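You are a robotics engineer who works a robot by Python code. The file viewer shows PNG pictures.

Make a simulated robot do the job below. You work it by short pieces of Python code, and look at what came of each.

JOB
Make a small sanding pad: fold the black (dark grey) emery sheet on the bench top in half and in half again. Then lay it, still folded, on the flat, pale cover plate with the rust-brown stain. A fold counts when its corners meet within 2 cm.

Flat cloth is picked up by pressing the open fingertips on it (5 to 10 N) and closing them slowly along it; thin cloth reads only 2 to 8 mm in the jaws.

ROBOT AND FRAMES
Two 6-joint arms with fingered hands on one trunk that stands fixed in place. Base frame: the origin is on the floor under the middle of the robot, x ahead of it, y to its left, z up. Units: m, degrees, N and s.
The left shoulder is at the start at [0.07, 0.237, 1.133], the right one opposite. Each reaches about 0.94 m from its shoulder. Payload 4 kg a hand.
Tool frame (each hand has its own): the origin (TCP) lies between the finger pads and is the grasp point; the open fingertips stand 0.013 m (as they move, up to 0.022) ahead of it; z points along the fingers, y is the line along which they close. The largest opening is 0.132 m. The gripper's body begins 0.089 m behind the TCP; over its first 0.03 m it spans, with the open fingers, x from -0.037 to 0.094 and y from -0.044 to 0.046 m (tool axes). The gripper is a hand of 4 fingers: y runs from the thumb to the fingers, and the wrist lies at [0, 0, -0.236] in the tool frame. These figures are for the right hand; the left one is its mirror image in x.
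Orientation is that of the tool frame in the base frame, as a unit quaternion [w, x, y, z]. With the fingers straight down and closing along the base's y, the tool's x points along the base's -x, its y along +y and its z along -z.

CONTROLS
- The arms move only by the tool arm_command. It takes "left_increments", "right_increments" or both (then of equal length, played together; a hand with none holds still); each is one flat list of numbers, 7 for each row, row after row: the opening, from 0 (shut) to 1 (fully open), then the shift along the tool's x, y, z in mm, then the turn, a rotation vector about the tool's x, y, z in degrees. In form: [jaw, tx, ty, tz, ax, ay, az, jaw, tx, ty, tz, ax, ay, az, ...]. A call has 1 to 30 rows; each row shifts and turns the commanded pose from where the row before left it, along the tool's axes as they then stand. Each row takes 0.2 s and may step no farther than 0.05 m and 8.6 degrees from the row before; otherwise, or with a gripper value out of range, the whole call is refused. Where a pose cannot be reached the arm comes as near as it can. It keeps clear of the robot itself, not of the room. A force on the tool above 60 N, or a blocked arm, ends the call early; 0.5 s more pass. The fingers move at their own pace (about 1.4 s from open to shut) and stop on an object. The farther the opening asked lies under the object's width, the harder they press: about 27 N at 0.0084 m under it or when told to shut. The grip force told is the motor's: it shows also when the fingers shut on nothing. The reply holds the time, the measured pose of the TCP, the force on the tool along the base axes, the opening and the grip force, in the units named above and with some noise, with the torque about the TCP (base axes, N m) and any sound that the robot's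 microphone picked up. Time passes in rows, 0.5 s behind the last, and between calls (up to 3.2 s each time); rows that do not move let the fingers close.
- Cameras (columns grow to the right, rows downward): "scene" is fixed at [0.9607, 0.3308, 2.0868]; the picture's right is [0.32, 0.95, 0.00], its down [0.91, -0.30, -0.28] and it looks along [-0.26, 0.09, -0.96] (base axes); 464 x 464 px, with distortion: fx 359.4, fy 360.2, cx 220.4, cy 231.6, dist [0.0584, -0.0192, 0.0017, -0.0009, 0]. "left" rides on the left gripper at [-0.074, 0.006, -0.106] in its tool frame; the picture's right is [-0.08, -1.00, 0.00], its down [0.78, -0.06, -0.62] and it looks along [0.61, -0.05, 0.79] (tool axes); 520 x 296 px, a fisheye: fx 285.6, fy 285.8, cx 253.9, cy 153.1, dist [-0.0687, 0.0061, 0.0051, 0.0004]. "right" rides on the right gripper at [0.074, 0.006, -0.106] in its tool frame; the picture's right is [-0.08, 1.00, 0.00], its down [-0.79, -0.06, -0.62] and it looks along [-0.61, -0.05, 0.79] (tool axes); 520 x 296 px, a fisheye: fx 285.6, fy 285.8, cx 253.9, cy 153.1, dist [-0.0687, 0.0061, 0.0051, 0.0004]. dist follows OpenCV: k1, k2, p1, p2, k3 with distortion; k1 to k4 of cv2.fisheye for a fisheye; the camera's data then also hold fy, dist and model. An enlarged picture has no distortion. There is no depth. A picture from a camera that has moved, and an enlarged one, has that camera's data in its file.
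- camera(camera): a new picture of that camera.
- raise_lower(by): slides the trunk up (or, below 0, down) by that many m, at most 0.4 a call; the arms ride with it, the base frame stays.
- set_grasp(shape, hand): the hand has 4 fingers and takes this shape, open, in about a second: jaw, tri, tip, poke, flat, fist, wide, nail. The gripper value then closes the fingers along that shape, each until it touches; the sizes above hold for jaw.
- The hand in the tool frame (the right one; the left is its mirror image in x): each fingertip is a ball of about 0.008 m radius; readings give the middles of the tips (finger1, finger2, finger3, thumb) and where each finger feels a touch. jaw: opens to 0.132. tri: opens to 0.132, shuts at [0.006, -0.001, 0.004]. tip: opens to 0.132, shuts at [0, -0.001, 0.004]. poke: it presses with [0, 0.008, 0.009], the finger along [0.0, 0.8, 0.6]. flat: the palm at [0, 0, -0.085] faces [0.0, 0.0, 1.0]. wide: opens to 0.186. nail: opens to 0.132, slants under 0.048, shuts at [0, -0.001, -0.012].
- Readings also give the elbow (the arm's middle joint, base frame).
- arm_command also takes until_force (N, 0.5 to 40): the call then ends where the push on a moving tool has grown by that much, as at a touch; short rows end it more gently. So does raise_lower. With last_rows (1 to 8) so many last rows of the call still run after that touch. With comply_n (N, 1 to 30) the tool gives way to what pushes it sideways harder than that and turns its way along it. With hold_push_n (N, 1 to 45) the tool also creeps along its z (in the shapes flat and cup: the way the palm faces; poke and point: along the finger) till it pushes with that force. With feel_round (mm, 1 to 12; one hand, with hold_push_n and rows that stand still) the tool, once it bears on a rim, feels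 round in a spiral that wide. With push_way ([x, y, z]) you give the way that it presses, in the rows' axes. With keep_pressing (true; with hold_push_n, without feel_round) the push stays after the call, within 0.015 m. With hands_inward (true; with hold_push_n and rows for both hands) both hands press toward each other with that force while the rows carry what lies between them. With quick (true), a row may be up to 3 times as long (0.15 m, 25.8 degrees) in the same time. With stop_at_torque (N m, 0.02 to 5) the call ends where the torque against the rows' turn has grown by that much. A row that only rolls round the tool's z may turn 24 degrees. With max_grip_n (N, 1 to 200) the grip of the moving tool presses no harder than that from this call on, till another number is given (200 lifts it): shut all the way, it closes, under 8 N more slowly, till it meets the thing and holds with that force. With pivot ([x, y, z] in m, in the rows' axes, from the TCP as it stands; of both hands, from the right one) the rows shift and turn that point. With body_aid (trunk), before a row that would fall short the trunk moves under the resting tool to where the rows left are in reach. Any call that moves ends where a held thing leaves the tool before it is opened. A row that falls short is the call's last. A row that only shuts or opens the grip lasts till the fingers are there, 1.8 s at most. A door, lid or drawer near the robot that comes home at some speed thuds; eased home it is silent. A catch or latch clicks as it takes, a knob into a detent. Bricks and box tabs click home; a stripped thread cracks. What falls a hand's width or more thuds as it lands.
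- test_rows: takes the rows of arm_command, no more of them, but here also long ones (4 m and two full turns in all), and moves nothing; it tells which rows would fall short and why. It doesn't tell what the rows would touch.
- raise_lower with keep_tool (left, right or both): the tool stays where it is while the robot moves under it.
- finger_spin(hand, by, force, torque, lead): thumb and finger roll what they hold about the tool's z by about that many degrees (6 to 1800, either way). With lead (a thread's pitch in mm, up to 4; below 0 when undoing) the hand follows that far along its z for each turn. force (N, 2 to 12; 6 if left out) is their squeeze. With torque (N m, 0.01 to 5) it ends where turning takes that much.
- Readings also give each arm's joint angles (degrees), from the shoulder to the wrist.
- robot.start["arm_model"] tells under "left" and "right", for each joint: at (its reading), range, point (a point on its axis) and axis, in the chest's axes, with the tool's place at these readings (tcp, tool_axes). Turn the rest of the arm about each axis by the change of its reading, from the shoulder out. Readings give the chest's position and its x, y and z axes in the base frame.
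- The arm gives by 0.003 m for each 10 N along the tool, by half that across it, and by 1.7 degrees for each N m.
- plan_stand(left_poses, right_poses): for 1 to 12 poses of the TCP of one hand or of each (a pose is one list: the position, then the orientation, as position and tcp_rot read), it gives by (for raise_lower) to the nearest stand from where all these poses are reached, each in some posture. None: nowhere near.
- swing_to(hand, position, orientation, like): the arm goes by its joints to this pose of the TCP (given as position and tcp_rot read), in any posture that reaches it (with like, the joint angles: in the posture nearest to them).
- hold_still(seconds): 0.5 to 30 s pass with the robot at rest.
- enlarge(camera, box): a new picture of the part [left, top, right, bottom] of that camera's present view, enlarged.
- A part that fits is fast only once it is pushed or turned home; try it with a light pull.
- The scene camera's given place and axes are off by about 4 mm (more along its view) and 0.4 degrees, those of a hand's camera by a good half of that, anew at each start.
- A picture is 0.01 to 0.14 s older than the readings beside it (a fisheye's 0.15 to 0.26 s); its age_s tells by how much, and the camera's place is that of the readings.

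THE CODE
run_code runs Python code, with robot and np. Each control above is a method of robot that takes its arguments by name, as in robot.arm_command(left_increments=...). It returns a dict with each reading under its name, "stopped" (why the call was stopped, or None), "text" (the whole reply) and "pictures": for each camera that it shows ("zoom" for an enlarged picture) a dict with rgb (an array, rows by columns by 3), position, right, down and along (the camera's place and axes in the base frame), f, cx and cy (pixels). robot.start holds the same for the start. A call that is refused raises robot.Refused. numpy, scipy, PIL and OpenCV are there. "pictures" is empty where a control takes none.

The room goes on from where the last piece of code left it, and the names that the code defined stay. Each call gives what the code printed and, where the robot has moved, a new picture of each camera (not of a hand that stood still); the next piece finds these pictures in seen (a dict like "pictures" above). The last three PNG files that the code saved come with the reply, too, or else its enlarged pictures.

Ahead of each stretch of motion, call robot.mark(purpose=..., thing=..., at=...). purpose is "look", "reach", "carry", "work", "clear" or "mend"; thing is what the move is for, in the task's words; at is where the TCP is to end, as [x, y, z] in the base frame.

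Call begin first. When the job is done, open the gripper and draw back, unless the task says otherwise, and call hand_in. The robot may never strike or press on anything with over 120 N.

Request:
begin()

```text
The code runs in /workdir/runs/start0.
time_s: 0.0
left_position: [0.396, 0.4118, 1.1213]
left_tcp_rot: [0.0, 0.0, 1.0, 0.001]
left_contact_force: [-1.3, -0.6, 0.5]
left_ft_torque: [-0.02, 0.02, 0.02]
left_opening: 0.1316
left_gripper_force: 0.0
left_shape: jaw
left_fingertips: [[-0.023, 0.0743, 0.0048], [0.0002, 0.0747, 0.0055], [0.0229, 0.0745, 0.004], [0.0, -0.0754, 0.0039]]
left_joint angles: [8.5, 135.0, 0.0, 114.2, -45.1, 81.3, -72.9]
left_elbow: [0.0623, 0.4888, 1.389]
right_position: [0.6656, 0.0208, 1.1652]
right_tcp_rot: [0.0, 0.0, 1.0, 0.0]
right_contact_force: [0.1, 0.0, 0.2]
right_ft_torque: [-0.01, 0.02, 0.06]
right_opening: 0.1317
right_gripper_force: 0.1
right_shape: jaw
right_fingertips: [[0.0232, 0.0738, 0.0055], [0.0001, 0.0745, 0.0057], [-0.0231, 0.0732, 0.0052], [-0.0001, -0.0749, 0.0037]]
right_joint angles: [111.7, -21.5, 0.0, 5.0, 8.6, -115.0, -66.2]
right_elbow: [0.3674, -0.1079, 1.2872]
trunk travel left (down, up): [-0.616, 0.324]
chest position: [-0.0006, 0.0005, 1.1314]
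chest axes: [[1.0, -0.0003, -0.0003], [0.0003, 1.0, -0.0001], [0.0003, 0.0001, 1.0]]
at 0 s; pictures: scene, right, left
```

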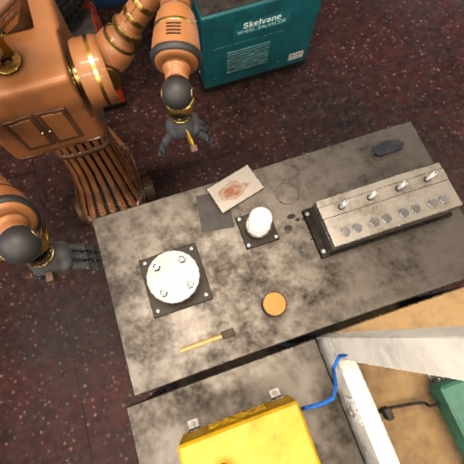

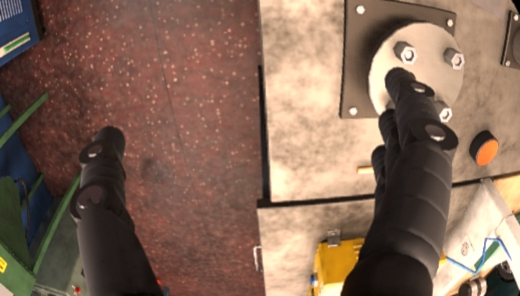

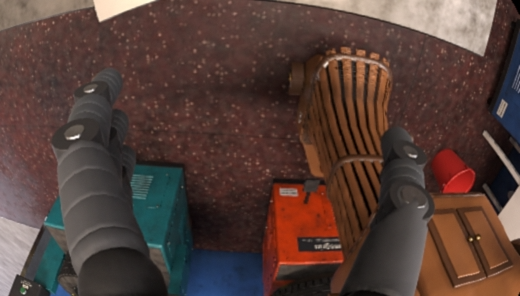

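```python
from PIL import Image
print(robot.start.keys())
for k,v in robot.start['pictures'].items():
    print(k,{a:(b if a!='rgb' else b.shape) for a,b in v.items()})
print(robot.start['arm_model'])
r=robot.enlarge(camera='scene',box=[180,155,290,265])
z1=r['pictures']['zoom']
print({a:(b if a!='rgb' else b.shape) for a,b in z1.items()})
Image.fromarray(z1['rgb']).save('z1.png')
r=robot.enlarge(camera='scene',box=[70,100,330,360])
z2=r['pictures']['zoom']
Image.fromarray(z2['rgb']).save('z2.png')
print(r['text'])
```

```text
dict_keys(['stopped', 'text', 'time_s', 'left_position', 'left_tcp_rot', 'left_contact_force', 'left_ft_torque', 'left_opening', 'left_gripper_force', 'left_shape', 'left_fingertips', 'left_joint angles', 'left_elbow', 'right_position', 'right_tcp_rot', 'right_contact_force', 'right_ft_torque', 'right_opening', 'right_gripper_force', 'right_shape', 'right_fingertips', 'right_joint angles', 'right_elbow', 'trunk travel left (down, up)', 'chest position', 'chest axes', 'pictures', 'arm_model'])
scene {'position': array([0.9607, 0.3308, 2.0868]), 'right': array([0.3171, 0.9484, 0.    ]), 'down': array([ 0.9107, -0.3045, -0.2789]), 'along': array([-0.2645,  0.0885, -0.9603]), 'f': 359.4, 'cx': 220.4, 'cy': 231.6, 'fy': 360.2, 'dist': array([ 0.0584, -0.0192,  0.0017, -0.0009,  0.    ]), 'model': 'radial', 'age_s': 0.081, 'rgb': (464, 464, 3)}
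right {'position': array([0.5927, 0.0257, 1.2689]), 'right': array([7.950e-02, 9.968e-01, 2.000e-04]), 'down': array([ 0.7855, -0.0627,  0.6156]), 'along': array([ 0.6138, -0.0488, -0.788 ]), 'f': 285.6, 'cx': 253.9, 'cy': 153.1, 'fy': 285.8, 'dist': array([-0.0687,  0.0061,  0.0051,  0.0004]), 'model': 'fisheye', 'age_s': 0.178, 'rgb': (296, 520, 3)}
left {'position': array([0.4698, 0.4181, 1.2282]), 'right': array([ 7.75e-02, -9.97e-01, -2.00e-04]), 'down': array([-0.7837, -0.061 ,  0.6181]), 'along': array([-0.6163, -0.0477, -0.7861]), 'f': 285.6, 'cx': 253.9, 'cy': 153.1, 'fy': 285.8, 'dist': array([-0.0687,  0.0061,  0.0051,  0.0004]), 'model': 'fisheye', 'age_s': 0.181, 'rgb': (296, 520, 3)}
{'left': {'at': [8.49, 134.96, 0.0, 114.2, -45.08, 81.26, -72.94], 'range': [[-66.0, 170.0], [-23.0, 147.0], [0.0, 0.0], [2.0, 144.0], [-164.0, 164.0], [-115.0, 115.0], [-172.0, 172.0]], 'point': [[0.0696, 0.1636, 0.0003], [0.0696, 0.2366, 0.0003], [0.0584, 0.3126, 0.0755], [0.0631, 0.4901, 0.2554], [0.1761, 0.4786, 0.2607], [0.3956, 0.4112, 0.2255], [0.3956, 0.4112, 0.1705]], 'axis': [[0.0, -1.0, -0.0001], [0.989, 0.0, 0.1479], [0.0, 0.0, 0.0], [0.1047, 0.7067, -0.6997], [-0.9449, 0.2901, 0.1516], [0.2935, 0.956, 0.0003], [-0.0004, -0.0002, 1.0]], 'slides': [False, False, False, False, False, False, False], 'tcp': [0.3957, 0.4113, -0.0109], 'tool_axes': [[-1.0, 0.0002, -0.0004], [0.0002, 1.0, 0.0002], [0.0004, 0.0002, -1.0]]}, 'right': {'at': [111.65, -21.49, 0.0, 4.96, 8.58, -114.99, -66.23], 'range': [[-66.0, 170.0], [-23.0, 147.0], [0.0, 0.0], [2.0, 144.0], [-164.0, 164.0], [-115.0, 115.0], [-172.0, 172.0]], 'point': [[0.0696, -0.1639, 0.0003], [0.0696, -0.2369, 0.0002], [0.1626, -0.1975, 0.0372], [0.368, -0.1056, 0.1525], [0.4725, -0.0647, 0.1707], [0.6652, 0.02, 0.2689],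 [0.6652, 0.02, 0.2139]], 'axis': [[0.0, -1.0, -0.0001], [0.3693, 0.0001, -0.9293], [0.0, 0.0, 0.0], [0.3404, -0.9305, 0.1351], [0.8295, 0.3649, 0.4228], [0.4027, -0.9154, 0.0], [0.0003, 0.0002, -1.0]], 'slides': [False, False, False, False, False, False, False], 'tcp': [0.6653, 0.0201, 0.0325], 'tool_axes': [[-1.0, 0.0004, -0.0003], [0.0004, 1.0, 0.0002], [0.0003, 0.0002, -1.0]]}}
{'position': array([0.9607, 0.3308, 2.0868]), 'right': array([0.3171, 0.9484, 0.    ]), 'down': array([ 0.9107, -0.3045, -0.2789]), 'along': array([-0.2645,  0.0885, -0.9603]), 'f': 1517.5, 'cx': 170.5, 'cy': 322.6, 'age_s': 0.081, 'rgb': (464, 464, 3)}
1.80 times; it has an f, cx and cy of its own
at 0 s; pictures: z1.png, z2.png
```

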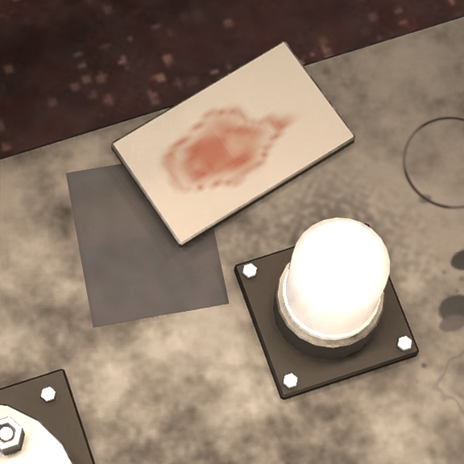

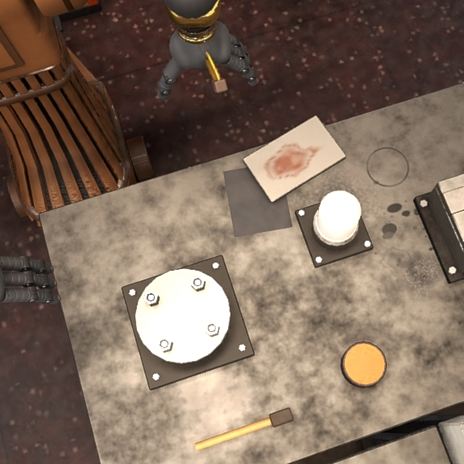

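```python
r=robot.enlarge(camera='left',box=[60,0,220,91])
zl=r['pictures']['zoom']; print({a:(b if a!='rgb' else b.shape) for a,b in zl.items()})
Image.fromarray(zl['rgb']).save('zl.png')
r=robot.enlarge(camera='right',box=[320,0,520,130])
zr=r['pictures']['zoom']; print({a:(b if a!='rgb' else b.shape) for a,b in zr.items()})
Image.fromarray(zr['rgb']).save('zr.png')
r=robot.enlarge(camera='scene',box=[190,160,268,238])
z3=r['pictures']['zoom']; print({a:(b if a!='rgb' else b.shape) for a,b in z3.items()})
Image.fromarray(z3['rgb']).resize((928,928),Image.LANCZOS).save('z3.png')
```

```text
{'position': array([0.4698, 0.4181, 1.2282]), 'right': array([ 7.75e-02, -9.97e-01, -2.00e-04]), 'down': array([-0.7837, -0.061 ,  0.6181]), 'along': array([-0.6163, -0.0477, -0.7861]), 'f': 585.8, 'cx': 591.1, 'cy': 558.3, 'age_s': 0.181, 'rgb': (520, 520, 3)}
{'position': array([0.5927, 0.0257, 1.2689]), 'right': array([7.950e-02, 9.968e-01, 2.000e-04]), 'down': array([ 0.7855, -0.0627,  0.6156]), 'along': array([ 0.6138, -0.0488, -0.788 ]), 'f': 252.2, 'cx': -21.1, 'cy': 540.6, 'age_s': 0.178, 'rgb': (520, 520, 3)}
{'position': array([0.9607, 0.3308, 2.0868]), 'right': array([0.3171, 0.9484, 0.    ]), 'down': array([ 0.9107, -0.3045, -0.2789]), 'along': array([-0.2645,  0.0885, -0.9603]), 'f': 2141.1, 'cx': 180.7, 'cy': 425.3, 'age_s': 0.081, 'rgb': (464, 464, 3)}
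at 0 s; pictures: zl.png, zr.png, z3.png
```

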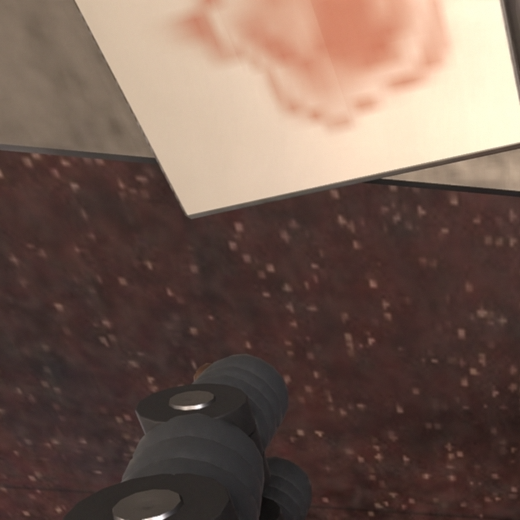

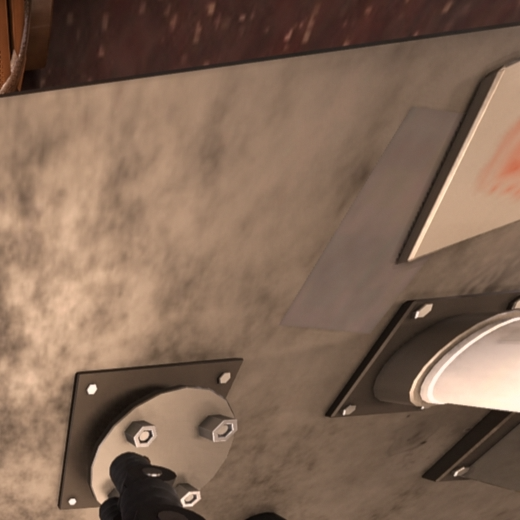

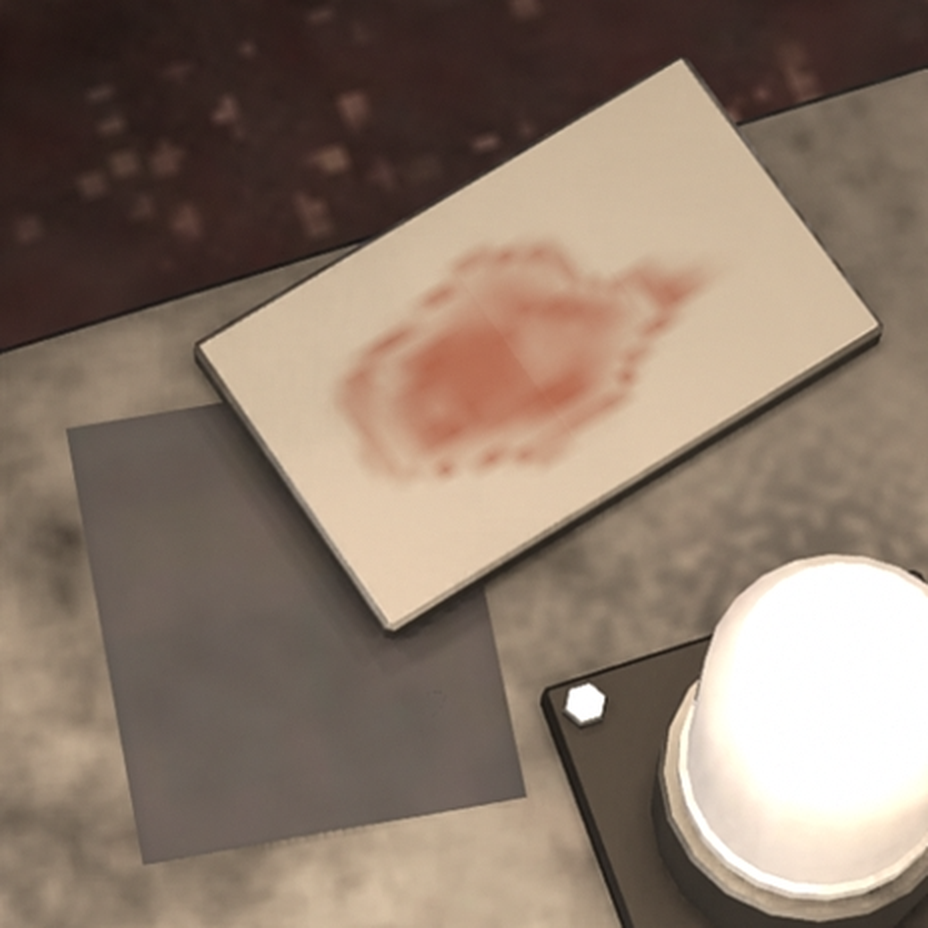

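```python
import cv2
def ray(p,u,v):
    if 'dist' in p and p.get('model')=='fisheye':
        K=np.array([[p['f'],0,p['cx']],[0,p['fy'],p['cy']],[0,0,1]])
        x,y=cv2.fisheye.undistortPoints(np.array([[[u,v]]],float),K,np.array(p['dist']))[0,0]
    elif 'dist' in p:
        K=np.array([[p['f'],0,p['cx']],[0,p['fy'],p['cy']],[0,0,1]])
        x,y=cv2.undistortPoints(np.array([[[u,v]]],float),K,np.array(p['dist']))[0,0]
    else:
        x=(u-p['cx'])/p['f'];y=(v-p['cy'])/p['f']
    d=p['right']*x+p['down']*y+p['along']
    return np.array(p['position']),d/np.linalg.norm(d)
def onz(p,u,v,z):
    o,d=ray(p,u,v); return o+d*(z-o[2])/d[2]
def tri(*obs):
    A=np.zeros((3,3));b=np.zeros(3);rs=[ray(*o) for o in obs]
    for o,d in rs:
        M=np.eye(3)-np.outer(d,d);A+=M;b+=M@o
    X=np.linalg.solve(A,b)
    return X.round(4),[round(float(np.linalg.norm(np.cross(X-o,d))),4) for o,d in rs]
def proj(p,X):
    X=np.array(X)-p['position'];c=np.array([X@p['right'],X@p['down'],X@p['along']])
    if 'dist' in p:
        K=np.array([[p['f'],0,p['cx']],[0,p['fy'],p['cy']],[0,0,1]])
        if p['model']=='fisheye':
            return cv2.fisheye.projectPoints(c.reshape(1,1,3),np.zeros(3),np.zeros(3),K,np.array(p['dist']))[0][0,0]
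        return cv2.projectPoints(c.reshape(1,1,3),np.zeros(3),np.zeros(3),K,np.array(p['dist']))[0][0,0]
    return np.array([p['cx']+p['f']*c[0]/c[2],p['cy']+p['f']*c[1]/c[2]])
np.set_printoptions(precision=4,suppress=True)
print('sheet near-right',tri((z3,67/2,429/2),(zr,411,107)))
print('sheet far-right',tri((z3,143/2,863/2),(zr,281,324)))
print('plate A (overhang)',tri((z3,682/2,60/2),(zl,190,214)))
print('plate C (on sheet)',tri((z3,391/2,623/2),(zr,409,259)))
print('plate B',tri((z3,200/2,347/2),(zr,501,69)))
print('lamp bolt',tri((z3,585/2,704/2),(zr,424,310)))
print('flange bolt',tri((z1,48,394),(zr,225,377)))
```

```text
sheet near-right (array([0.4687, 0.4003, 0.8758]), [0.0037, 0.0037])
sheet far-right (array([0.6065, 0.3816, 0.8757]), [0.0039, 0.0039])
plate A (overhang) (array([0.4088, 0.6229, 0.8704]), [0.0051, 0.0051])
plate C (on sheet) (array([0.5623, 0.4731, 0.8839]), [0.003, 0.003])
plate B (array([0.4599, 0.4459, 0.8853]), [0.0036, 0.0036])
lamp bolt (array([0.606 , 0.5186, 0.8905]), [0.0035, 0.0035])
flange bolt (array([0.6537, 0.3295, 0.892 ]), [0.0038, 0.0038])
at 0 s; pictures: none, as the robot has not moved
```

```python
for Z in (0.865,0.875):
    print(Z)
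    S=[onz(z3,u/2,v/2,Z) for u,v in [(67,429),(143,863),(526,796),(484,588),(219,404)]]
    for s in S: print(' sheet',s)
    print(np.linalg.norm(S[0]-S[1]),np.linalg.norm(S[1]-S[2]))
    P=[onz(z3,u/2,v/2,Z+0.009) for u,v in [(682,60),(200,347),(391,623),(878,324)]]
    for s in P: print(' plate',s)
    print(np.linalg.norm(P[0]-P[1]),np.linalg.norm(P[1]-P[2]), np.mean(P,0))
    print(' edge',onz(z3,0,352/2,Z),onz(z3,464,68/2,Z), onz(z2,40,213,Z), onz(z2,100,462,Z))
    print(' lampbase',[onz(z1,u,v,Z+0.008) for u,v in [(235,267),(281,397),(418,351)]])
    print(' flangebase',[onz(z2,u,v,Z+0.008) for u,v in [(122,287),(222,256),(254,353),(149,389)]])
    print(' flange centre',onz(z2,183,315,Z+0.04),' lamp top',onz(z1,342,265,Z+0.11), onz(z1,330,310,Z+0.01))
    print('left cam edge',onz(zl,0,146,Z),onz(zl,519,191,Z), onz(zl,190,214,Z+0.009))
    print('right cam edge',onz(zr,0,95,Z),onz(zr,519,26,Z),onz(zr,411,107,Z),onz(zr,281,324,Z))
```

```text
0.865
 sheet [0.4683 0.4006 0.865 ]
 sheet [0.6072 0.3807 0.865 ]
 sheet [0.6237 0.4953 0.865 ]
 sheet [0.5575 0.5048 0.865 ]
 sheet [0.4752 0.4472 0.865 ]
0.14038689209403402 0.11580507272432694
 plate [0.415  0.6187 0.874 ]
 plate [0.4592 0.4466 0.874 ]
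 plate [0.5621 0.4735 0.874 ]
 plate [0.5177 0.6456 0.874 ]
0.17764538916336362 0.10642330897390834 [0.4885 0.5461 0.874 ]
 edge [0.4375 0.3886 0.865 ] [0.4381 0.6931 0.865 ] [0.4372 0.0285 0.865 ] [0.9295 0.0254 0.865 ]
 lampbase [array([0.5974, 0.5096, 0.873 ]), array([0.7155, 0.5086, 0.873 ]), array([0.7146, 0.6294, 0.873 ])]
 flangebase [array([0.636 , 0.1458, 0.873 ]), array([0.6383, 0.3453, 0.873 ]), array([0.8346, 0.3462, 0.873 ]), array([0.8355, 0.1438, 0.873 ])]
 flange centre [0.7309 0.2436 0.905 ]  lamp top [0.6525 0.5734 0.975 ] [0.6587 0.572  0.875 ]
left cam edge [0.4273 0.716  0.865 ] [0.4282 0.4531 0.865 ] [0.4055 0.6248 0.874 ]
right cam edge [0.4274 0.057  0.865 ] [0.4309 0.4632 0.865 ] [0.4613 0.4123 0.865 ] [0.6033 0.3936 0.865 ]
0.875
 sheet [0.4723 0.4    0.875 ]
 sheet [0.6101 0.3803 0.875 ]
 sheet [0.6264 0.494  0.875 ]
 sheet [0.5608 0.5034 0.875 ]
 sheet [0.4792 0.4463 0.875 ]
0.13923787513467867 0.11485724924483492
 plate [0.4195 0.6163 0.884 ]
 plate [0.4633 0.4457 0.884 ]
 plate [0.5654 0.4723 0.884 ]
 plate [0.5214 0.643  0.884 ]
0.1761806349651169 0.10554580807537693 [0.4924 0.5443 0.884 ]
 edge [0.4418 0.3882 0.875 ] [0.4423 0.6901 0.875 ] [0.4415 0.031  0.875 ] [0.9297 0.0279 0.875 ]
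 lampbase [array([0.6004, 0.5081, 0.883 ]), array([0.7175, 0.5071, 0.883 ]), array([0.7167, 0.6269, 0.883 ])]
 flangebase [array([0.6387, 0.1473, 0.883 ]), array([0.6409, 0.3452, 0.883 ]), array([0.8356, 0.3461, 0.883 ]), array([0.8366, 0.1453, 0.883 ])]
 flange centre [0.7328 0.2443 0.915 ]  lamp top [0.6553 0.5712 0.985 ] [0.6612 0.57   0.885 ]
left cam edge [0.4285 0.7077 0.875 ] [0.4293 0.4522 0.875 ] [0.4073 0.619  0.884 ]
right cam edge [0.4315 0.0562 0.875 ] [0.4349 0.4524 0.875 ] [0.4646 0.4027 0.875 ] [0.603  0.3845 0.875 ]
at 0 s; pictures: none, as the robot has not moved
```

```python
from scipy.spatial.transform import Rotation as Rot, Slerp
from scipy.optimize import least_squares
AM=robot.start['arm_model']
def fk(q,side='left',chest=np.array([0,0,1.1314]),full=False):
    m=AM[side];R=np.eye(3);t=np.zeros(3);pts=[]
    for i in range(7):
        p=np.array(m['point'][i]);a=np.array(m['axis'][i])
        pts.append(R@p+t+chest)
        if np.linalg.norm(a)<.5: continue
        Ri=Rot.from_rotvec(a/np.linalg.norm(a)*np.radians(q[i]-m['at'][i])).as_matrix()
        t=R@(p-Ri@p)+t;R=R@Ri
    P=R@np.array(m['tcp'])+t+chest;Rt=R@np.array(m['tool_axes']).T
    return (P,Rt,pts) if full else (P,Rt)
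def ik(P,R,q0,side='left',dz=0):
    m=AM[side];idx=[0,1,3,4,5,6]
    lo=np.array([m['range'][i][0] for i in idx]);hi=np.array([m['range'][i][1] for i in idx])
    ch=np.array([0,0,1.1314+dz])
    def f(x):
        q=np.zeros(7);q[idx]=x;p,r=fk(q,side,ch)
        return np.r_[(p-P)*5,Rot.from_matrix(r@R.T).as_rotvec()]
    s=least_squares(f,np.clip(np.array(q0,float)[idx],lo+.1,hi-.1),bounds=(lo,hi))
    q=np.zeros(7);q[idx]=s.x
    return q.round(1),round(float(np.linalg.norm(s.fun)),4)
def Rdown(yaw,tilt=0,lean=0):
    # yaw about base z from 'closing along +y'; tilt about tool x; lean about tool y
    return Rot.from_euler('z',yaw,degrees=True).as_matrix()@np.diag([-1.,1,-1])@Rot.from_euler('x',tilt,degrees=True).as_matrix()@Rot.from_euler('y',lean,degrees=True).as_matrix()
def quat(R):
    x,y,z,w=Rot.from_matrix(R).as_quat();return [float(w),float(x),float(y),float(z)]
def q2R(q): return Rot.from_quat([q[1],q[2],q[3],q[0]]).as_matrix()
def allik(P,R,dz,side='left',n=14):
    rng=np.random.default_rng(0);out=[]
    for k in range(n):
        q0=[rng.uniform(a,b) if b>a else 0 for a,b in AM[side]['range']]
        q,e=ik(P,R,q0,side,dz)
        if e<.003 and not any(np.abs(q-o).max()<2 for o in out): out.append(q)
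    return out
for dz in (0,0.15,0.25,0.32):
    print('dz',dz)
    for P,yaw in [((.54,.41,.883),-8),((.54,.41,1.0),-8),((.53,.25,.883),-8),((.47,.32,.883),82),((.47,.32,.883),-98),((.49,.546,.895),0)]:
        print(P,yaw,allik(np.array(P),Rdown(yaw),dz,n=10))
print(robot.plan_stand(right_poses=[[.5,.40,.885]+quat(Rdown(90,0,30))])['text'])
```

```text
dz 0
(0.54, 0.41, 0.883) -8 []
(0.54, 0.41, 1.0) -8 []
(0.53, 0.25, 0.883) -8 []
(0.47, 0.32, 0.883) 82 []
(0.47, 0.32, 0.883) -98 []
(0.49, 0.546, 0.895) 0 [array([-27.1, 121.7,   0. ,  94.3, -60.3,  60.7, -85.8])]
dz 0.15
(0.54, 0.41, 0.883) -8 [array([  22.2,   27.8,    0. ,   93.1, -151.5,  115. ,  -96.4]), array([  22.2,   27.8,    0. ,   93.1,   28.5, -115. ,   83.6])]
(0.54, 0.41, 1.0) -8 []
(0.53, 0.25, 0.883) -8 []
(0.47, 0.32, 0.883) 82 []
(0.47, 0.32, 0.883) -98 []
(0.49, 0.546, 0.895) 0 [array([-53.2, 128.5,   0. ,  89. , -50.5,  37.4, -91.3]), array([  13.8,   51.5,    0. ,   89. ,   51.3, -103.2,   89.2])]
dz 0.25
(0.54, 0.41, 0.883) -8 [array([  17.9,   23.7,    0. ,   83. ,   23. , -101.6,   79.1])]
(0.54, 0.41, 1.0) -8 []
(0.53, 0.25, 0.883) -8 [array([  15.4,    2. ,    0. ,   92.3,    2. , -107.8,   82.1])]
(0.47, 0.32, 0.883) 82 [array([   5.9,   15.4,    0. ,  102.8, -163.8,  108.2,   -4.5])]
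(0.47, 0.32, 0.883) -98 [array([   5.9,   15.4,    0. ,  102.8,   16.2, -108.2,   -4.4])]
(0.49, 0.546, 0.895) 0 [array([  11.6,   43.1,    0. ,   79.3, -137.8,   93.8,  -97.3]), array([ 11.6,  43.1,   0. ,  79.3,  42.2, -93.8,  82.7])]
dz 0.32
(0.54, 0.41, 0.883) -8 [array([  17.6,   20.7,    0. ,   72.5, -160.3,   91.2, -104.1]), array([ 17.6,  20.7,   0. ,  72.6,  19.7, -91.2,  75.9])]
(0.54, 0.41, 1.0) -8 [array([  19.4,   25.7,    0. ,   88.4,   25.5, -108. ,   81.3])]
(0.53, 0.25, 0.883) -8 [array([ 14. ,   1.7,   0. ,  82.4,   1.7, -96.5,  81.8])]
(0.47, 0.32, 0.883) 82 []
(0.47, 0.32, 0.883) -98 [array([  4.3,  13. ,   0. ,  93.1,  13.1, -97.4,  -7.3])]
(0.49, 0.546, 0.895) 0 [array([  12.8,   37.3,    0. ,   69. , -143.6,   85.9, -102.6]), array([ 12.8,  37.3,   0. ,  69. ,  36.4, -85.9,  77.4])]
by: None
at 0 s; pictures: scene
```

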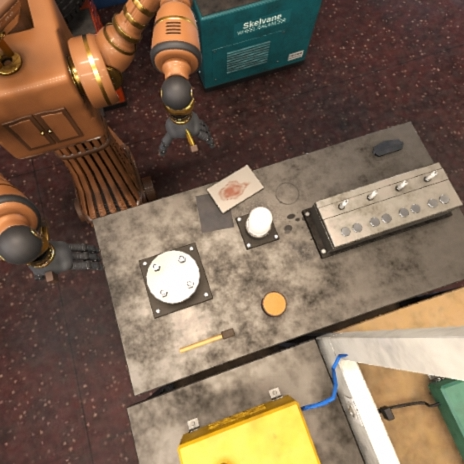

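```python
q0=np.array(robot.start['left_joint angles'])
dz=0.31
Pg=np.array([.535,.405,.985]);Rg=Rdown(-8)
for qs in ([19,25,0,88,25,-108,81],[19,25,0,88,-155,108,-99]):
    q1,e=ik(Pg,Rg,qs,dz=dz);print(q1,e)
    for s in np.linspace(0,1,11):
        p,r,pts=fk(q0+(q1-q0)*s,chest=np.array([0,0,1.1314+dz]),full=True)
        print('  ',round(s,1),p,r[:,2].round(2),pts[3])
Rg=Rdown(172)
q1,e=ik(Pg,Rg,[19,25,0,88,25,-108,-99],dz=dz);print(q1,e)
for y in (.4,.35,.3,.25):
  for z in (.885,.95,1.0):
    print(y,z,ik(np.array([.53,y,z]),Rdown(-8),[19,25,0,88,25,-108,81],dz=dz),ik(np.array([.53,y,z]),Rdown(-8),[19,25,0,88,-155,108,-99],dz=dz))
```

```text
[  18.3   25.3    0.    89.4   25.3 -107.8   81.7] 0.0
   0.0 [0.3956 0.4115 1.4307] [ 0.  0. -1.] [0.063  0.4899 1.697 ]
   0.1 [0.4765 0.3646 1.4394] [ 0.32 -0.37 -0.87] [0.0674 0.5335 1.6447]
   0.2 [0.5495 0.3497 1.4868] [ 0.6  -0.59 -0.54] [0.0748 0.5663 1.5855]
   0.3 [0.6079 0.3836 1.5413] [ 0.8  -0.58 -0.14] [0.0854 0.587  1.5215]
   0.4 [0.6487 0.4614 1.567 ] [ 0.93 -0.34  0.17] [0.0986 0.5949 1.4554]
   0.5 [0.672  0.5576 1.5379] [0.96 0.03 0.27] [0.1143 0.5897 1.3894]
   0.6 [0.6785 0.6365 1.4481] [0.92 0.37 0.12] [0.1316 0.5716 1.3262]
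   0.7 [0.6684 0.6657 1.3144] [ 0.8   0.56 -0.21] [0.1498 0.5412 1.268 ]
   0.8 [0.6409 0.6293 1.1698] [ 0.6   0.53 -0.59] [0.1681 0.4997 1.2171]
   0.9 [0.5957 0.5336 1.0511] [ 0.33  0.31 -0.89] [0.1856 0.4486 1.1753]
   1.0 [0.535  0.4045 0.9849] [-0. -0. -1.] [0.2011 0.3898 1.144 ]
[  18.3   25.3    0.    89.4 -154.7  107.8  -98.3] 0.0
   0.0 [0.3956 0.4115 1.4307] [ 0.  0. -1.] [0.063  0.4899 1.697 ]
   0.1 [0.4145 0.4534 1.4093] [ 0.06  0.   -1.  ] [0.0674 0.5335 1.6447]
   0.2 [0.4341 0.4908 1.3791] [ 0.11  0.   -0.99] [0.0748 0.5663 1.5855]
   0.3 [0.4535 0.5215 1.3406] [ 0.15  0.01 -0.99] [0.0854 0.587  1.5215]
   0.4 [0.4721 0.5433 1.2948] [ 0.18  0.01 -0.98] [0.0986 0.5949 1.4554]
   0.5 [0.4892 0.5542 1.243 ] [ 0.19  0.01 -0.98] [0.1143 0.5897 1.3894]
   0.6 [0.5043 0.5524 1.1874] [ 0.18  0.02 -0.98] [0.1316 0.5716 1.3262]
   0.7 [0.5168 0.5366 1.1305] [ 0.16  0.01 -0.99] [0.1498 0.5412 1.268 ]
   0.8 [0.5264 0.5063 1.0756] [ 0.12  0.01 -0.99] [0.1681 0.4997 1.2171]
   0.9 [0.5326 0.4618 1.026 ] [ 0.06  0.01 -1.  ] [0.1856 0.4486 1.1753]
   1.0 [0.5349 0.4045 0.985 ] [-0. -0. -1.] [0.2011 0.3898 1.144 ]
[  18.3   25.3    0.    89.4   25.3 -107.8  -98.3] 0.0
0.4 0.885 (array([ 15.4,  20.7,   0. ,  77.8,  20. , -94. ,  77.7]), 0.0) (array([  15.4,   20.7,    0. ,   77.8, -160. ,   94. , -102.3]), 0.0)
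0.4 0.95 (array([  16.2,   23.6,    0. ,   86.9,   23.3, -103.4,   80.7]), 0.0) (array([  16.2,   23.6,    0. ,   86.9, -156.7,  103.4,  -99.3]), 0.0)
0.4 1.0 (array([  18.1,   25.8,    0. ,   92.4,   26.1, -110.2,   83.1]), 0.0) (array([  18.1,   25.8,    0. ,   92.4, -153.9,  110.2,  -96.9]), 0.0)
0.35 0.885 (array([ 14.7,  14.9,   0. ,  81.2,  14.5, -96.2,  79.8]), 0.0) (array([  14.5,   15.5,    0. ,   81.3, -164. ,   96. , -100.2]), 0.0169)
0.35 0.95 (array([  15.8,   17. ,    0. ,   90.2,   17. , -106.1,   82.1]), 0.0) (array([  15.9,   17. ,    0. ,   90.2, -163. ,  106.1,  -97.9]), 0.0)
0.35 1.0 (array([  18. ,   18.5,    0. ,   95.6,   19.2, -113.3,   83.9]), 0.0) (array([  18. ,   18.5,    0. ,   95.6, -160.8,  113.3,  -96.1]), 0.0)
0.3 0.885 (array([ 14.3,   8.5,   0. ,  83.4,   8.3, -97.8,  81. ]), 0.0) (array([  13.7,   11.7,    0. ,   83.5, -164. ,   96.9,  -98.8]), 0.0836)
0.3 0.95 (array([  15.7,    9.7,    0. ,   92.3,    9.8, -108. ,   82.4]), 0.0) (array([  15.3,   12.4,    0. ,   92.4, -164. ,  107.2,  -96.4]), 0.0613)
0.3 1.0 (array([  17.7,   10.8,    0. ,   97.9,   11.5, -115. ,   83.7]), 0.0107) (array([  17.7,   12.7,    0. ,   97.8, -164. ,  114.9,  -95. ]), 0.0437)
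0.25 0.885 (array([ 14.1,   1.8,   0. ,  84.3,   1.8, -98.5,  81.8]), 0.0) (array([  13.5,    7.7,    0. ,   84.4, -164. ,   97.4,  -97.6]), 0.1535)
0.25 0.95 (array([  15.7,    2. ,    0. ,   93.2,    2.1, -108.9,   82.1]), 0.0) (array([  15. ,    8.1,    0. ,   93.4, -164. ,  107.7,  -95.1]), 0.1364)
0.25 1.0 (array([  17.2,    2.3,    0. ,   99.1,    2.6, -115. ,   82.5]), 0.0307) (array([  17.2,    8.2,    0. ,   99. , -164. ,  115. ,  -93.4]), 0.1222)
at 0 s; pictures: none, as the robot has not moved
```

```python
robot.mark(purpose='reach',thing='emery sheet',at=[0.535,0.41,0.985])
r=robot.raise_lower(by=0.31);print(r['text'])
try:
    r=robot.swing_to(hand='left',position=[0.535,0.41,0.985],orientation=quat(Rdown(172)),like=[18.3,25.3,0,89.4,25.3,-107.8,-98.3])
    print(r['text'])
except robot.Refused as e: print('refused',e)
```

```text
time_s: 4.0
left_position: [0.397, 0.4122, 1.4306]
left_tcp_rot: [0.0, 0.0, 1.0, 0.001]
left_contact_force: [-0.4, 0.3, 0.0]
left_ft_torque: [-0.02, -0.07, -0.03]
left_opening: 0.1316
left_gripper_force: 0.0
left_shape: jaw
left_fingertips: [[-0.023, 0.0743, 0.0048], [0.0002, 0.0747, 0.0055], [0.0229, 0.0745, 0.004], [0.0, -0.0754, 0.0039]]
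left_joint angles: [8.5, 135.0, 0.0, 114.1, -45.0, 81.3, -73.0]
left_elbow: [0.0661, 0.4891, 1.6968]
right_position: [0.6653, 0.0205, 1.4745]
right_tcp_rot: [0.0, 0.0, 1.0, 0.0]
right_contact_force: [-0.4, 0.7, -0.3]
right_ft_torque: [0.03, -0.01, 0.0]
right_opening: 0.1317
right_gripper_force: 0.1
right_shape: jaw
right_fingertips: [[0.0232, 0.0738, 0.0055], [0.0001, 0.0745, 0.0057], [-0.0231, 0.0732, 0.0052], [-0.0001, -0.0749, 0.0037]]
right_joint angles: [111.6, -21.5, 0.0, 5.2, 8.6, -115.1, -66.2]
right_elbow: [0.3709, -0.1069, 1.5922]
trunk travel left (down, up): [-0.926, 0.014]
chest position: [0.0008, 0.0005, 1.4422]
chest axes: [[1.0, -0.0003, -0.0003], [0.0003, 1.0, -0.0002], [0.0003, 0.0002, 1.0]]
time_s: 12.6
left_position: [0.5367, 0.41, 0.985]
left_tcp_rot: [0.003, 0.998, -0.069, -0.001]
left_contact_force: [0.4, 0.0, -0.5]
left_ft_torque: [0.02, -0.03, 0.0]
left_opening: 0.1317
left_gripper_force: 0.1
left_shape: jaw
left_fingertips: [[-0.023, 0.0743, 0.0048], [0.0002, 0.0747, 0.0055], [0.0229, 0.0745, 0.004], [0.0, -0.0754, 0.0039]]
left_joint angles: [18.3, 26.1, 0.0, 88.7, 26.2, -107.2, -98.4]
left_elbow: [0.2024, 0.3951, 1.1467]
right_position: [0.6656, 0.0205, 1.4747]
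right_tcp_rot: [0.0, 0.0, 1.0, 0.0]
right_contact_force: [-0.5, 0.0, 0.7]
right_ft_torque: [0.0, 0.0, 0.0]
right_opening: 0.1317
right_gripper_force: 0.1
right_shape: jaw
right_fingertips: [[0.0232, 0.0738, 0.0055], [0.0001, 0.0745, 0.0057], [-0.0231, 0.0732, 0.0052], [-0.0001, -0.0749, 0.0037]]
right_joint angles: [111.5, -21.5, 0.0, 5.2, 8.5, -115.1, -66.2]
right_elbow: [0.3698, -0.1056, 1.5942]
trunk travel left (down, up): [-0.926, 0.014]
chest position: [-0.0005, 0.0003, 1.4431]
chest axes: [[1.0, 0.0001, -0.0001], [-0.0001, 1.0, -0.0001], [0.0001, 0.0001, 1.0]]
at 13 s; pictures: scene, right, left
```

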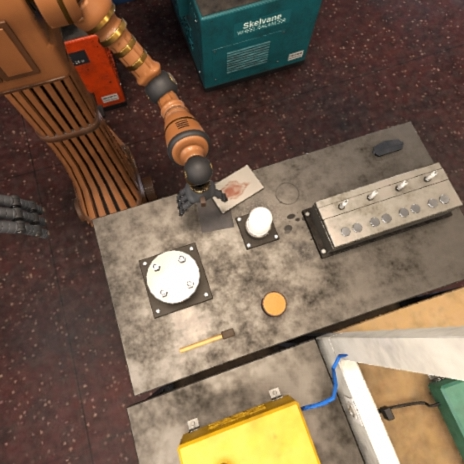

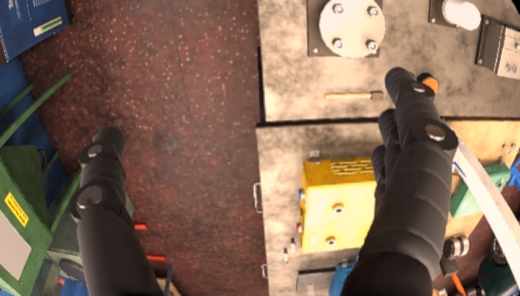

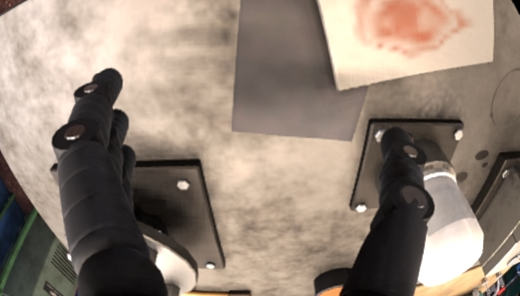

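```python
last=r
def show(p,name,s=2):
    im=Image.fromarray(p['rgb']);im.resize((im.width*s,im.height*s),Image.LANCZOS).save(name)
def zoom(cam,box,name,s=2):
    p=robot.enlarge(camera=cam,box=box)['pictures']['zoom'];show(p,name,s);return p
L1=seen['left'];print({a:b for a,b in L1.items() if a!='rgb'})
a1=zoom('left',[220,0,400,150],'a1.png')
a2=zoom('right',[340,0,480,40],'a2.png')
print({a:b for a,b in a1.items() if a!='rgb'})
```

```text
{'position': array([0.4609, 0.4155, 1.0905]), 'right': array([ 0.061 ,  0.9981, -0.0049]), 'down': array([ 0.7857, -0.045 ,  0.6171]), 'along': array([ 0.6157, -0.0415, -0.7869]), 'f': 285.6, 'cx': 253.9, 'cy': 153.1, 'fy': 285.8, 'dist': array([-0.0687,  0.0061,  0.0051,  0.0004]), 'model': 'fisheye', 'age_s': 0.181}
{'position': array([0.4609, 0.4155, 1.0905]), 'right': array([ 0.061 ,  0.9981, -0.0049]), 'down': array([ 0.7857, -0.045 ,  0.6171]), 'along': array([ 0.6157, -0.0415, -0.7869]), 'f': 646.3, 'cx': 87.5, 'cy': 489.7, 'age_s': 0.181}
at 13 s; pictures: a1.png, a2.png
```

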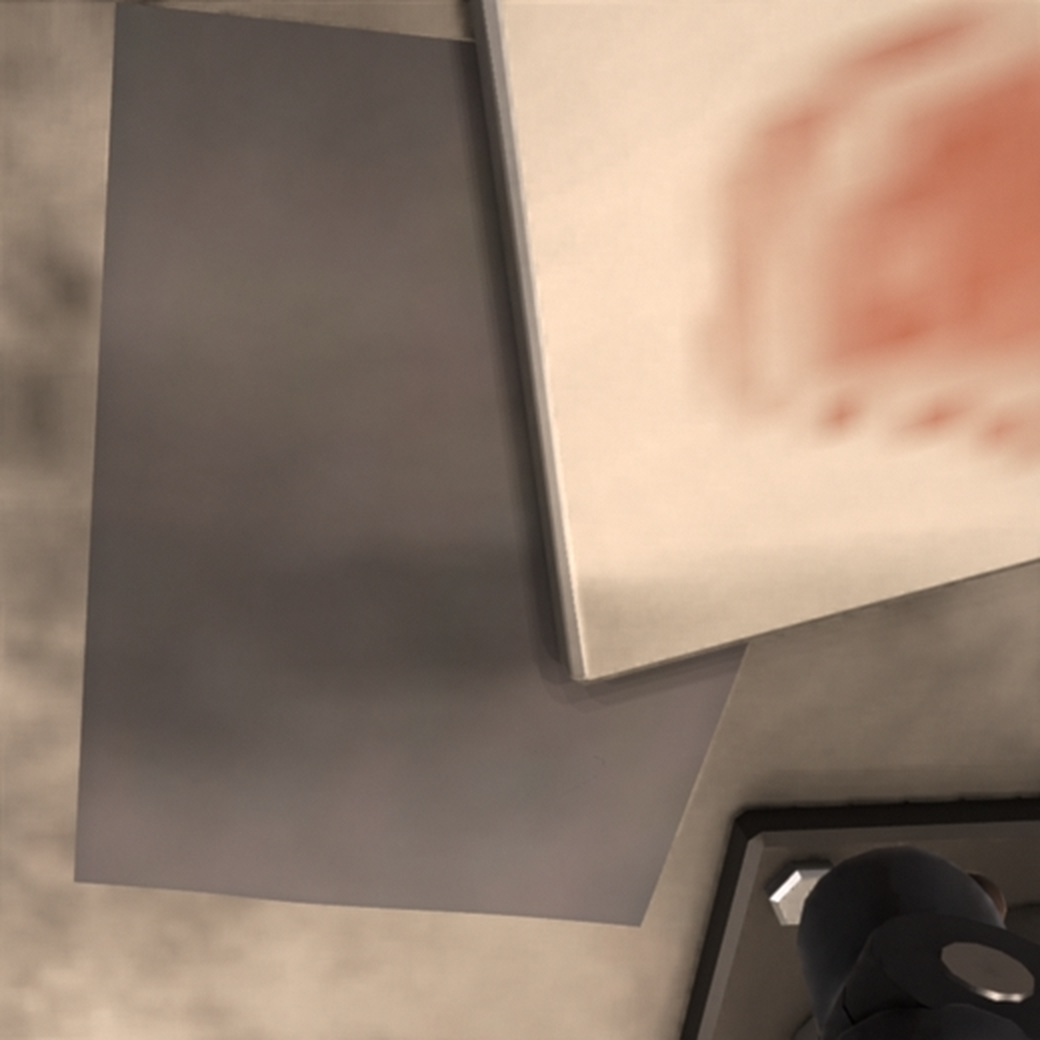

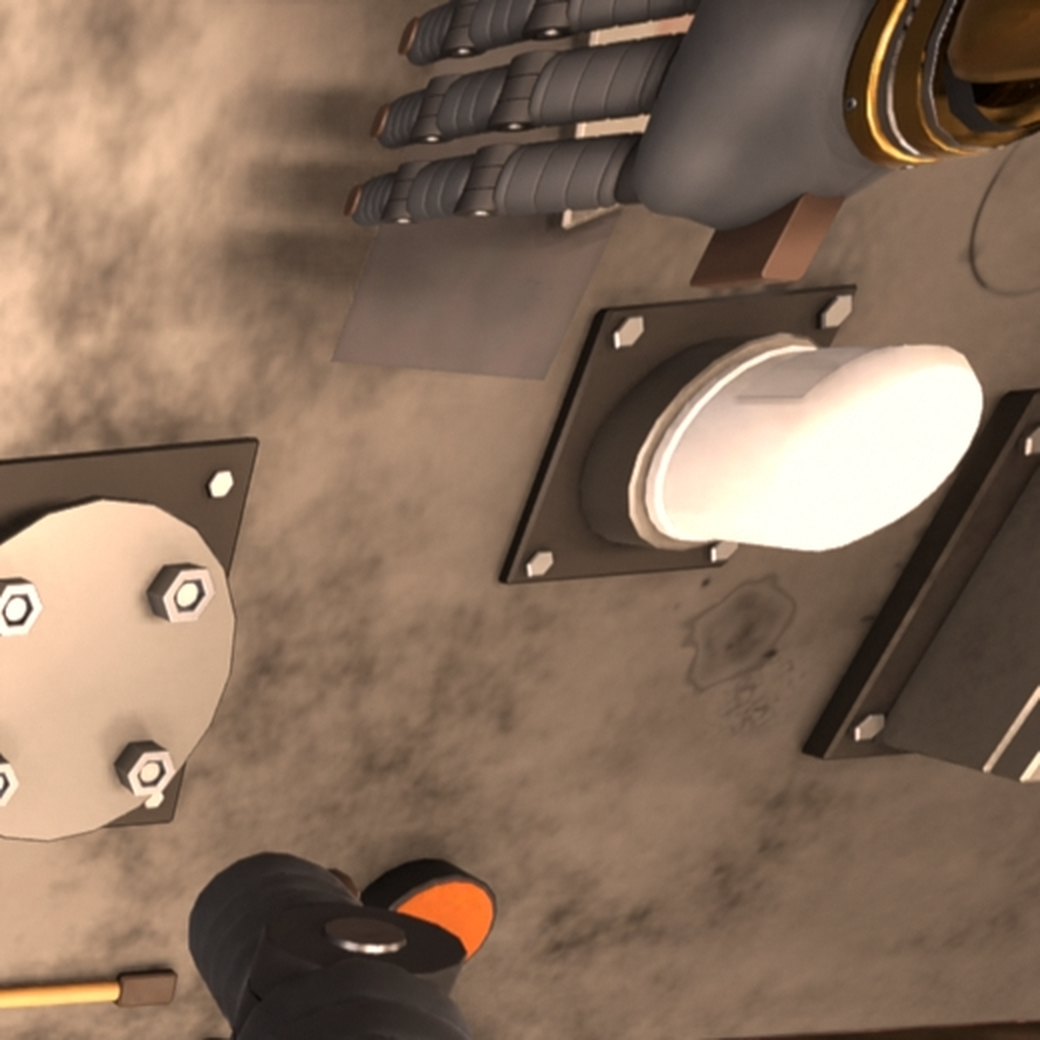

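```python
pts={'NR':(117,2),'FR':(75,881),'FL':(641,926),'Lp':(748,643),'Np':(475,42)}
for Z in (0.865,0.87,0.875):
    S={k:onz(a1,u/2,v/2,Z) for k,(u,v) in pts.items()}
    print(Z,S,np.linalg.norm(S['NR']-S['FR']),np.linalg.norm(S['FR']-S['FL']))
    print('  plateC',onz(a1,587/2,678/2,Z+0.008),onz(a1,497/2,0,Z+.008))
print(tri((a1,75/2,881/2),(a2,332/2,360/2)),tri((a1,641/2,926/2),(a2,543/2,379/2)))
print(tri((a1,75/2,881/2),(z3,143/2,863/2),(a2,332/2,360/2),(zr,281,324)))
print(tri((a1,587/2,678/2),(z3,391/2,623/2),(zr,409,259)))
```

```text
0.865 {'NR': array([0.4643, 0.4061, 0.865 ]), 'FR': array([0.61  , 0.3843, 0.865 ]), 'FL': array([0.6285, 0.5042, 0.865 ]), 'Lp': array([0.565 , 0.5135, 0.865 ]), 'Np': array([0.4719, 0.4562, 0.865 ])} 0.14734420211445193 0.12129629739698959
  plateC [0.5663 0.4825 0.873 ] [0.4671 0.4573 0.873 ]
0.87 {'NR': array([0.4642, 0.4063, 0.87  ]), 'FR': array([0.6067, 0.385 , 0.87  ]), 'FL': array([0.6248, 0.5022, 0.87  ]), 'Lp': array([0.5627, 0.5113, 0.87  ]), 'Np': array([0.4716, 0.4553, 0.87  ])} 0.1440771466351957 0.11860680078064845
  plateC [0.5639 0.4809 0.878 ] [0.4669 0.4563 0.878 ]
0.875 {'NR': array([0.4641, 0.4065, 0.875 ]), 'FR': array([0.6034, 0.3857, 0.875 ]), 'FL': array([0.6211, 0.5003, 0.875 ]), 'Lp': array([0.5604, 0.5091, 0.875 ]), 'Np': array([0.4714, 0.4544, 0.875 ])} 0.14081009115593962 0.11591730416430715
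  plateC [0.5615 0.4794 0.883 ] [0.4668 0.4554 0.883 ]
(array([0.6018, 0.3839, 0.874 ]), [0.0026, 0.0026]) (array([0.6175, 0.4964, 0.8769]), [0.0031, 0.0031])
(array([0.6043, 0.3835, 0.8724]), [0.002, 0.0058, 0.0042, 0.0028])
(array([0.5617, 0.4761, 0.8823]), [0.0034, 0.0046, 0.0025])
at 13 s; pictures: none, as the robot has not moved
```

```python
ZT=0.875
def pose(r=None):
    r=r or last
    return np.array(r['left_position'],float),q2R(r['left_tcp_rot'])
def rows_from(P,R,seq):
    out=[]
    for (p,Rn,j) in seq:
        t=R.T@(np.array(p)-P)*1000;a=np.degrees(Rot.from_matrix(R.T@Rn).as_rotvec())
        out+=[float(np.clip(j,0,1))]+[float(x) for x in t]+[float(x) for x in a];P=np.array(p);R=Rn
    return out
def ease(n): 
    s=np.arange(1,n+1)/n; return 0.5*s+0.5*(3*s**2-2*s**3)
def seg(P0,R0,P1,R1,j0,j1,n,e=True):
    sl=Slerp([0,1],Rot.from_matrix([R0,R1]));ss=ease(n) if e else np.arange(1,n+1)/n
    return [(np.array(P0)+(np.array(P1)-P0)*s,sl(min(s,1)).as_matrix(),j0+(j1-j0)*s) for s in ss]
def brief(r):
    print('t',r['time_s'],'stop',r['stopped'],'P',r['left_position'],'q',r['left_tcp_rot'],'F',r['left_contact_force'],'open',r['left_opening'],'grip',r['left_gripper_force'])
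    print('  tips',r['left_fingertips'],'joints',r['left_joint angles'])
    known=('time_s','left_position','left_tcp_rot','left_contact_force','left_ft_torque','left_opening','left_gripper_force','left_shape','left_fingertips','left_joint','left_elbow','right_','trunk','chest')
    for l in r['text'].split('\n'):
        if not l.startswith(known): print('  |',l)
def run(seq,start=None,**kw):
    global last,CMD
    P,R=start if start is not None else pose()
    r=robot.arm_command(left_increments=rows_from(P,R,seq),**kw);last=r;CMD=(np.array(seq[-1][0]),seq[-1][1]);brief(r);return r
n1=np.array([np.sin(np.radians(8.5)),np.cos(np.radians(8.5)),0]);mid=np.array([0.5338,0.3955,0])
R1=Rdown(171.5);G=mid+0.027*n1;j1=0.030/0.132
robot.mark(purpose='reach',thing='emery sheet',at=[float(G[0]),float(G[1]),0.888])
P,R=pose()
sq=seg(P,R,G+[0,0,0.905],R1,1,j1,8)
sq=[(p,r_,max(j1,1-(1-j1)*(i+1)/6)) for i,(p,r_,j) in enumerate(sq)]
run(sq)
run(seg(CMD[0],R1,G+[0,0,0.880],R1,j1,j1,10,False),start=CMD,until_force=3)
```

```text
t 14.6 stop None P [0.5365, 0.4224, 0.9062] q [-0.001, 0.997, -0.073, 0.0] F [0.1, -0.1, 0.2] open 0.0332 grip 0.1
  tips [[-0.0225, 0.0231, 0.0063], [0.0003, 0.0235, 0.0063], [0.0226, 0.023, 0.0057], [-0.0003, -0.0289, 0.0047]] joints [16.9, 23.6, 0.0, 77.6, 22.5, -95.4, -103.4]
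  | left joints allow a turn about the tool's z of: [60.0, -270.0]
t 16.2 stop stopped in row 6 (left hand): the force on the tool changed by as much as was asked; the commanded pose now lies on the row's line, as far along as the tool got P [0.5357, 0.422, 0.8953] q [0.0, 0.997, -0.073, 0.0] F [0.3, -0.2, 1.0] open 0.0308 grip 0.1
  tips [[-0.0228, 0.0233, 0.0048], [0.0, 0.0235, 0.0051], [0.0227, 0.023, 0.0052], [0.0003, -0.025, 0.0028]] joints [16.8, 23.1, 0.0, 76.0, 22.1, -93.9, -103.9]
  | left joints allow a turn about the tool's z of: [60.0, -270.0]
  | stopped in row 6 (left hand): the force on the tool changed by as much as was asked; the commanded pose now lies on the row's line, as far along as the tool got
at 16 s; pictures: scene, left
```

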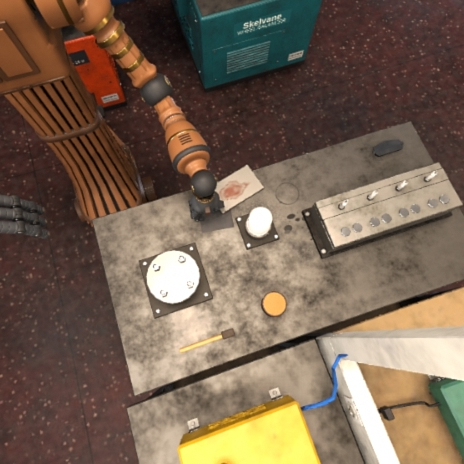

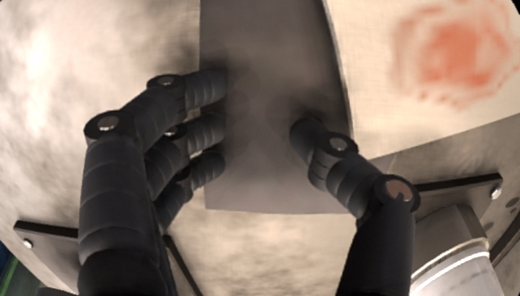

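```python
print(last['text'])
b1=zoom('left',[150,30,380,240],'b1.png')
b2=zoom('right',[380,0,450,30],'b2.png')
P,R=pose()
for t in last['left_fingertips']:
    X=P+R@np.array(t);print(X,proj(b1,X)*2,proj(b2,X)*2)
for X in [(0.4641,0.4065,.875),(0.6034,0.3857,.875),(0.6211,0.5003,.875)]:
    print(proj(b1,X)*2,proj(b2,X)*2)
```

```text
time_s: 16.2
left_position: [0.5357, 0.422, 0.8953]
left_tcp_rot: [0.0, 0.997, -0.073, 0.0]
left_contact_force: [0.3, -0.2, 1.0]
left_ft_torque: [-0.02, 0.02, -0.01]
left_opening: 0.0308
left_gripper_force: 0.1
left_shape: jaw
left_fingertips: [[-0.0228, 0.0233, 0.0048], [0.0, 0.0235, 0.0051], [0.0227, 0.023, 0.0052], [0.0003, -0.025, 0.0028]]
left_joint angles: [16.8, 23.1, 0.0, 76.0, 22.1, -93.9, -103.9]
left_elbow: [0.1955, 0.3763, 1.1377]
right_position: [0.6658, 0.0205, 1.4746]
right_tcp_rot: [0.0, 0.0, 1.0, 0.0]
right_contact_force: [-0.9, -0.4, 0.7]
right_ft_torque: [-0.01, 0.0, -0.01]
right_opening: 0.1317
right_gripper_force: 0.1
right_shape: jaw
right_fingertips: [[0.0232, 0.0738, 0.0055], [0.0001, 0.0745, 0.0057], [-0.0231, 0.0732, 0.0052], [-0.0001, -0.0749, 0.0037]]
right_joint angles: [111.5, -21.5, 0.0, 5.2, 8.5, -115.1, -66.2]
right_elbow: [0.3698, -0.1056, 1.5942]
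left joints allow a turn about the tool's z of: [60.0, -270.0]
trunk travel left (down, up): [-0.926, 0.014]
chest position: [-0.0003, 0.0003, 1.4431]
chest axes: [[1.0, 0.0001, -0.0003], [-0.0001, 1.0, -0.0001], [0.0003, 0.0001, 1.0]]
stopped in row 6 (left hand): the force on the tool changed by as much as was asked; the commanded pose now lies on the row's line, as far along as the tool got
[0.5097 0.4023 0.8905] [246.9392 345.303 ] [ 522.4924 -345.4194]
[0.5323 0.3988 0.8902] [253.8326 522.7565] [ 468.2187 -205.6722]
[0.5548 0.3959 0.8901] [264.4661 666.1678] [420.4834 -74.2339]
[0.5396 0.4467 0.8925] [658.4313 561.4666] [ 671.4348 -186.011 ]
[ 224.3559 -195.2507] [ 581.7472 -628.885 ]
[268.521  826.5765] [279.4577 188.9732]
[931.9481 863.3535] [700.7001 231.2465]
at 17 s; pictures: b1.png, b2.png
```

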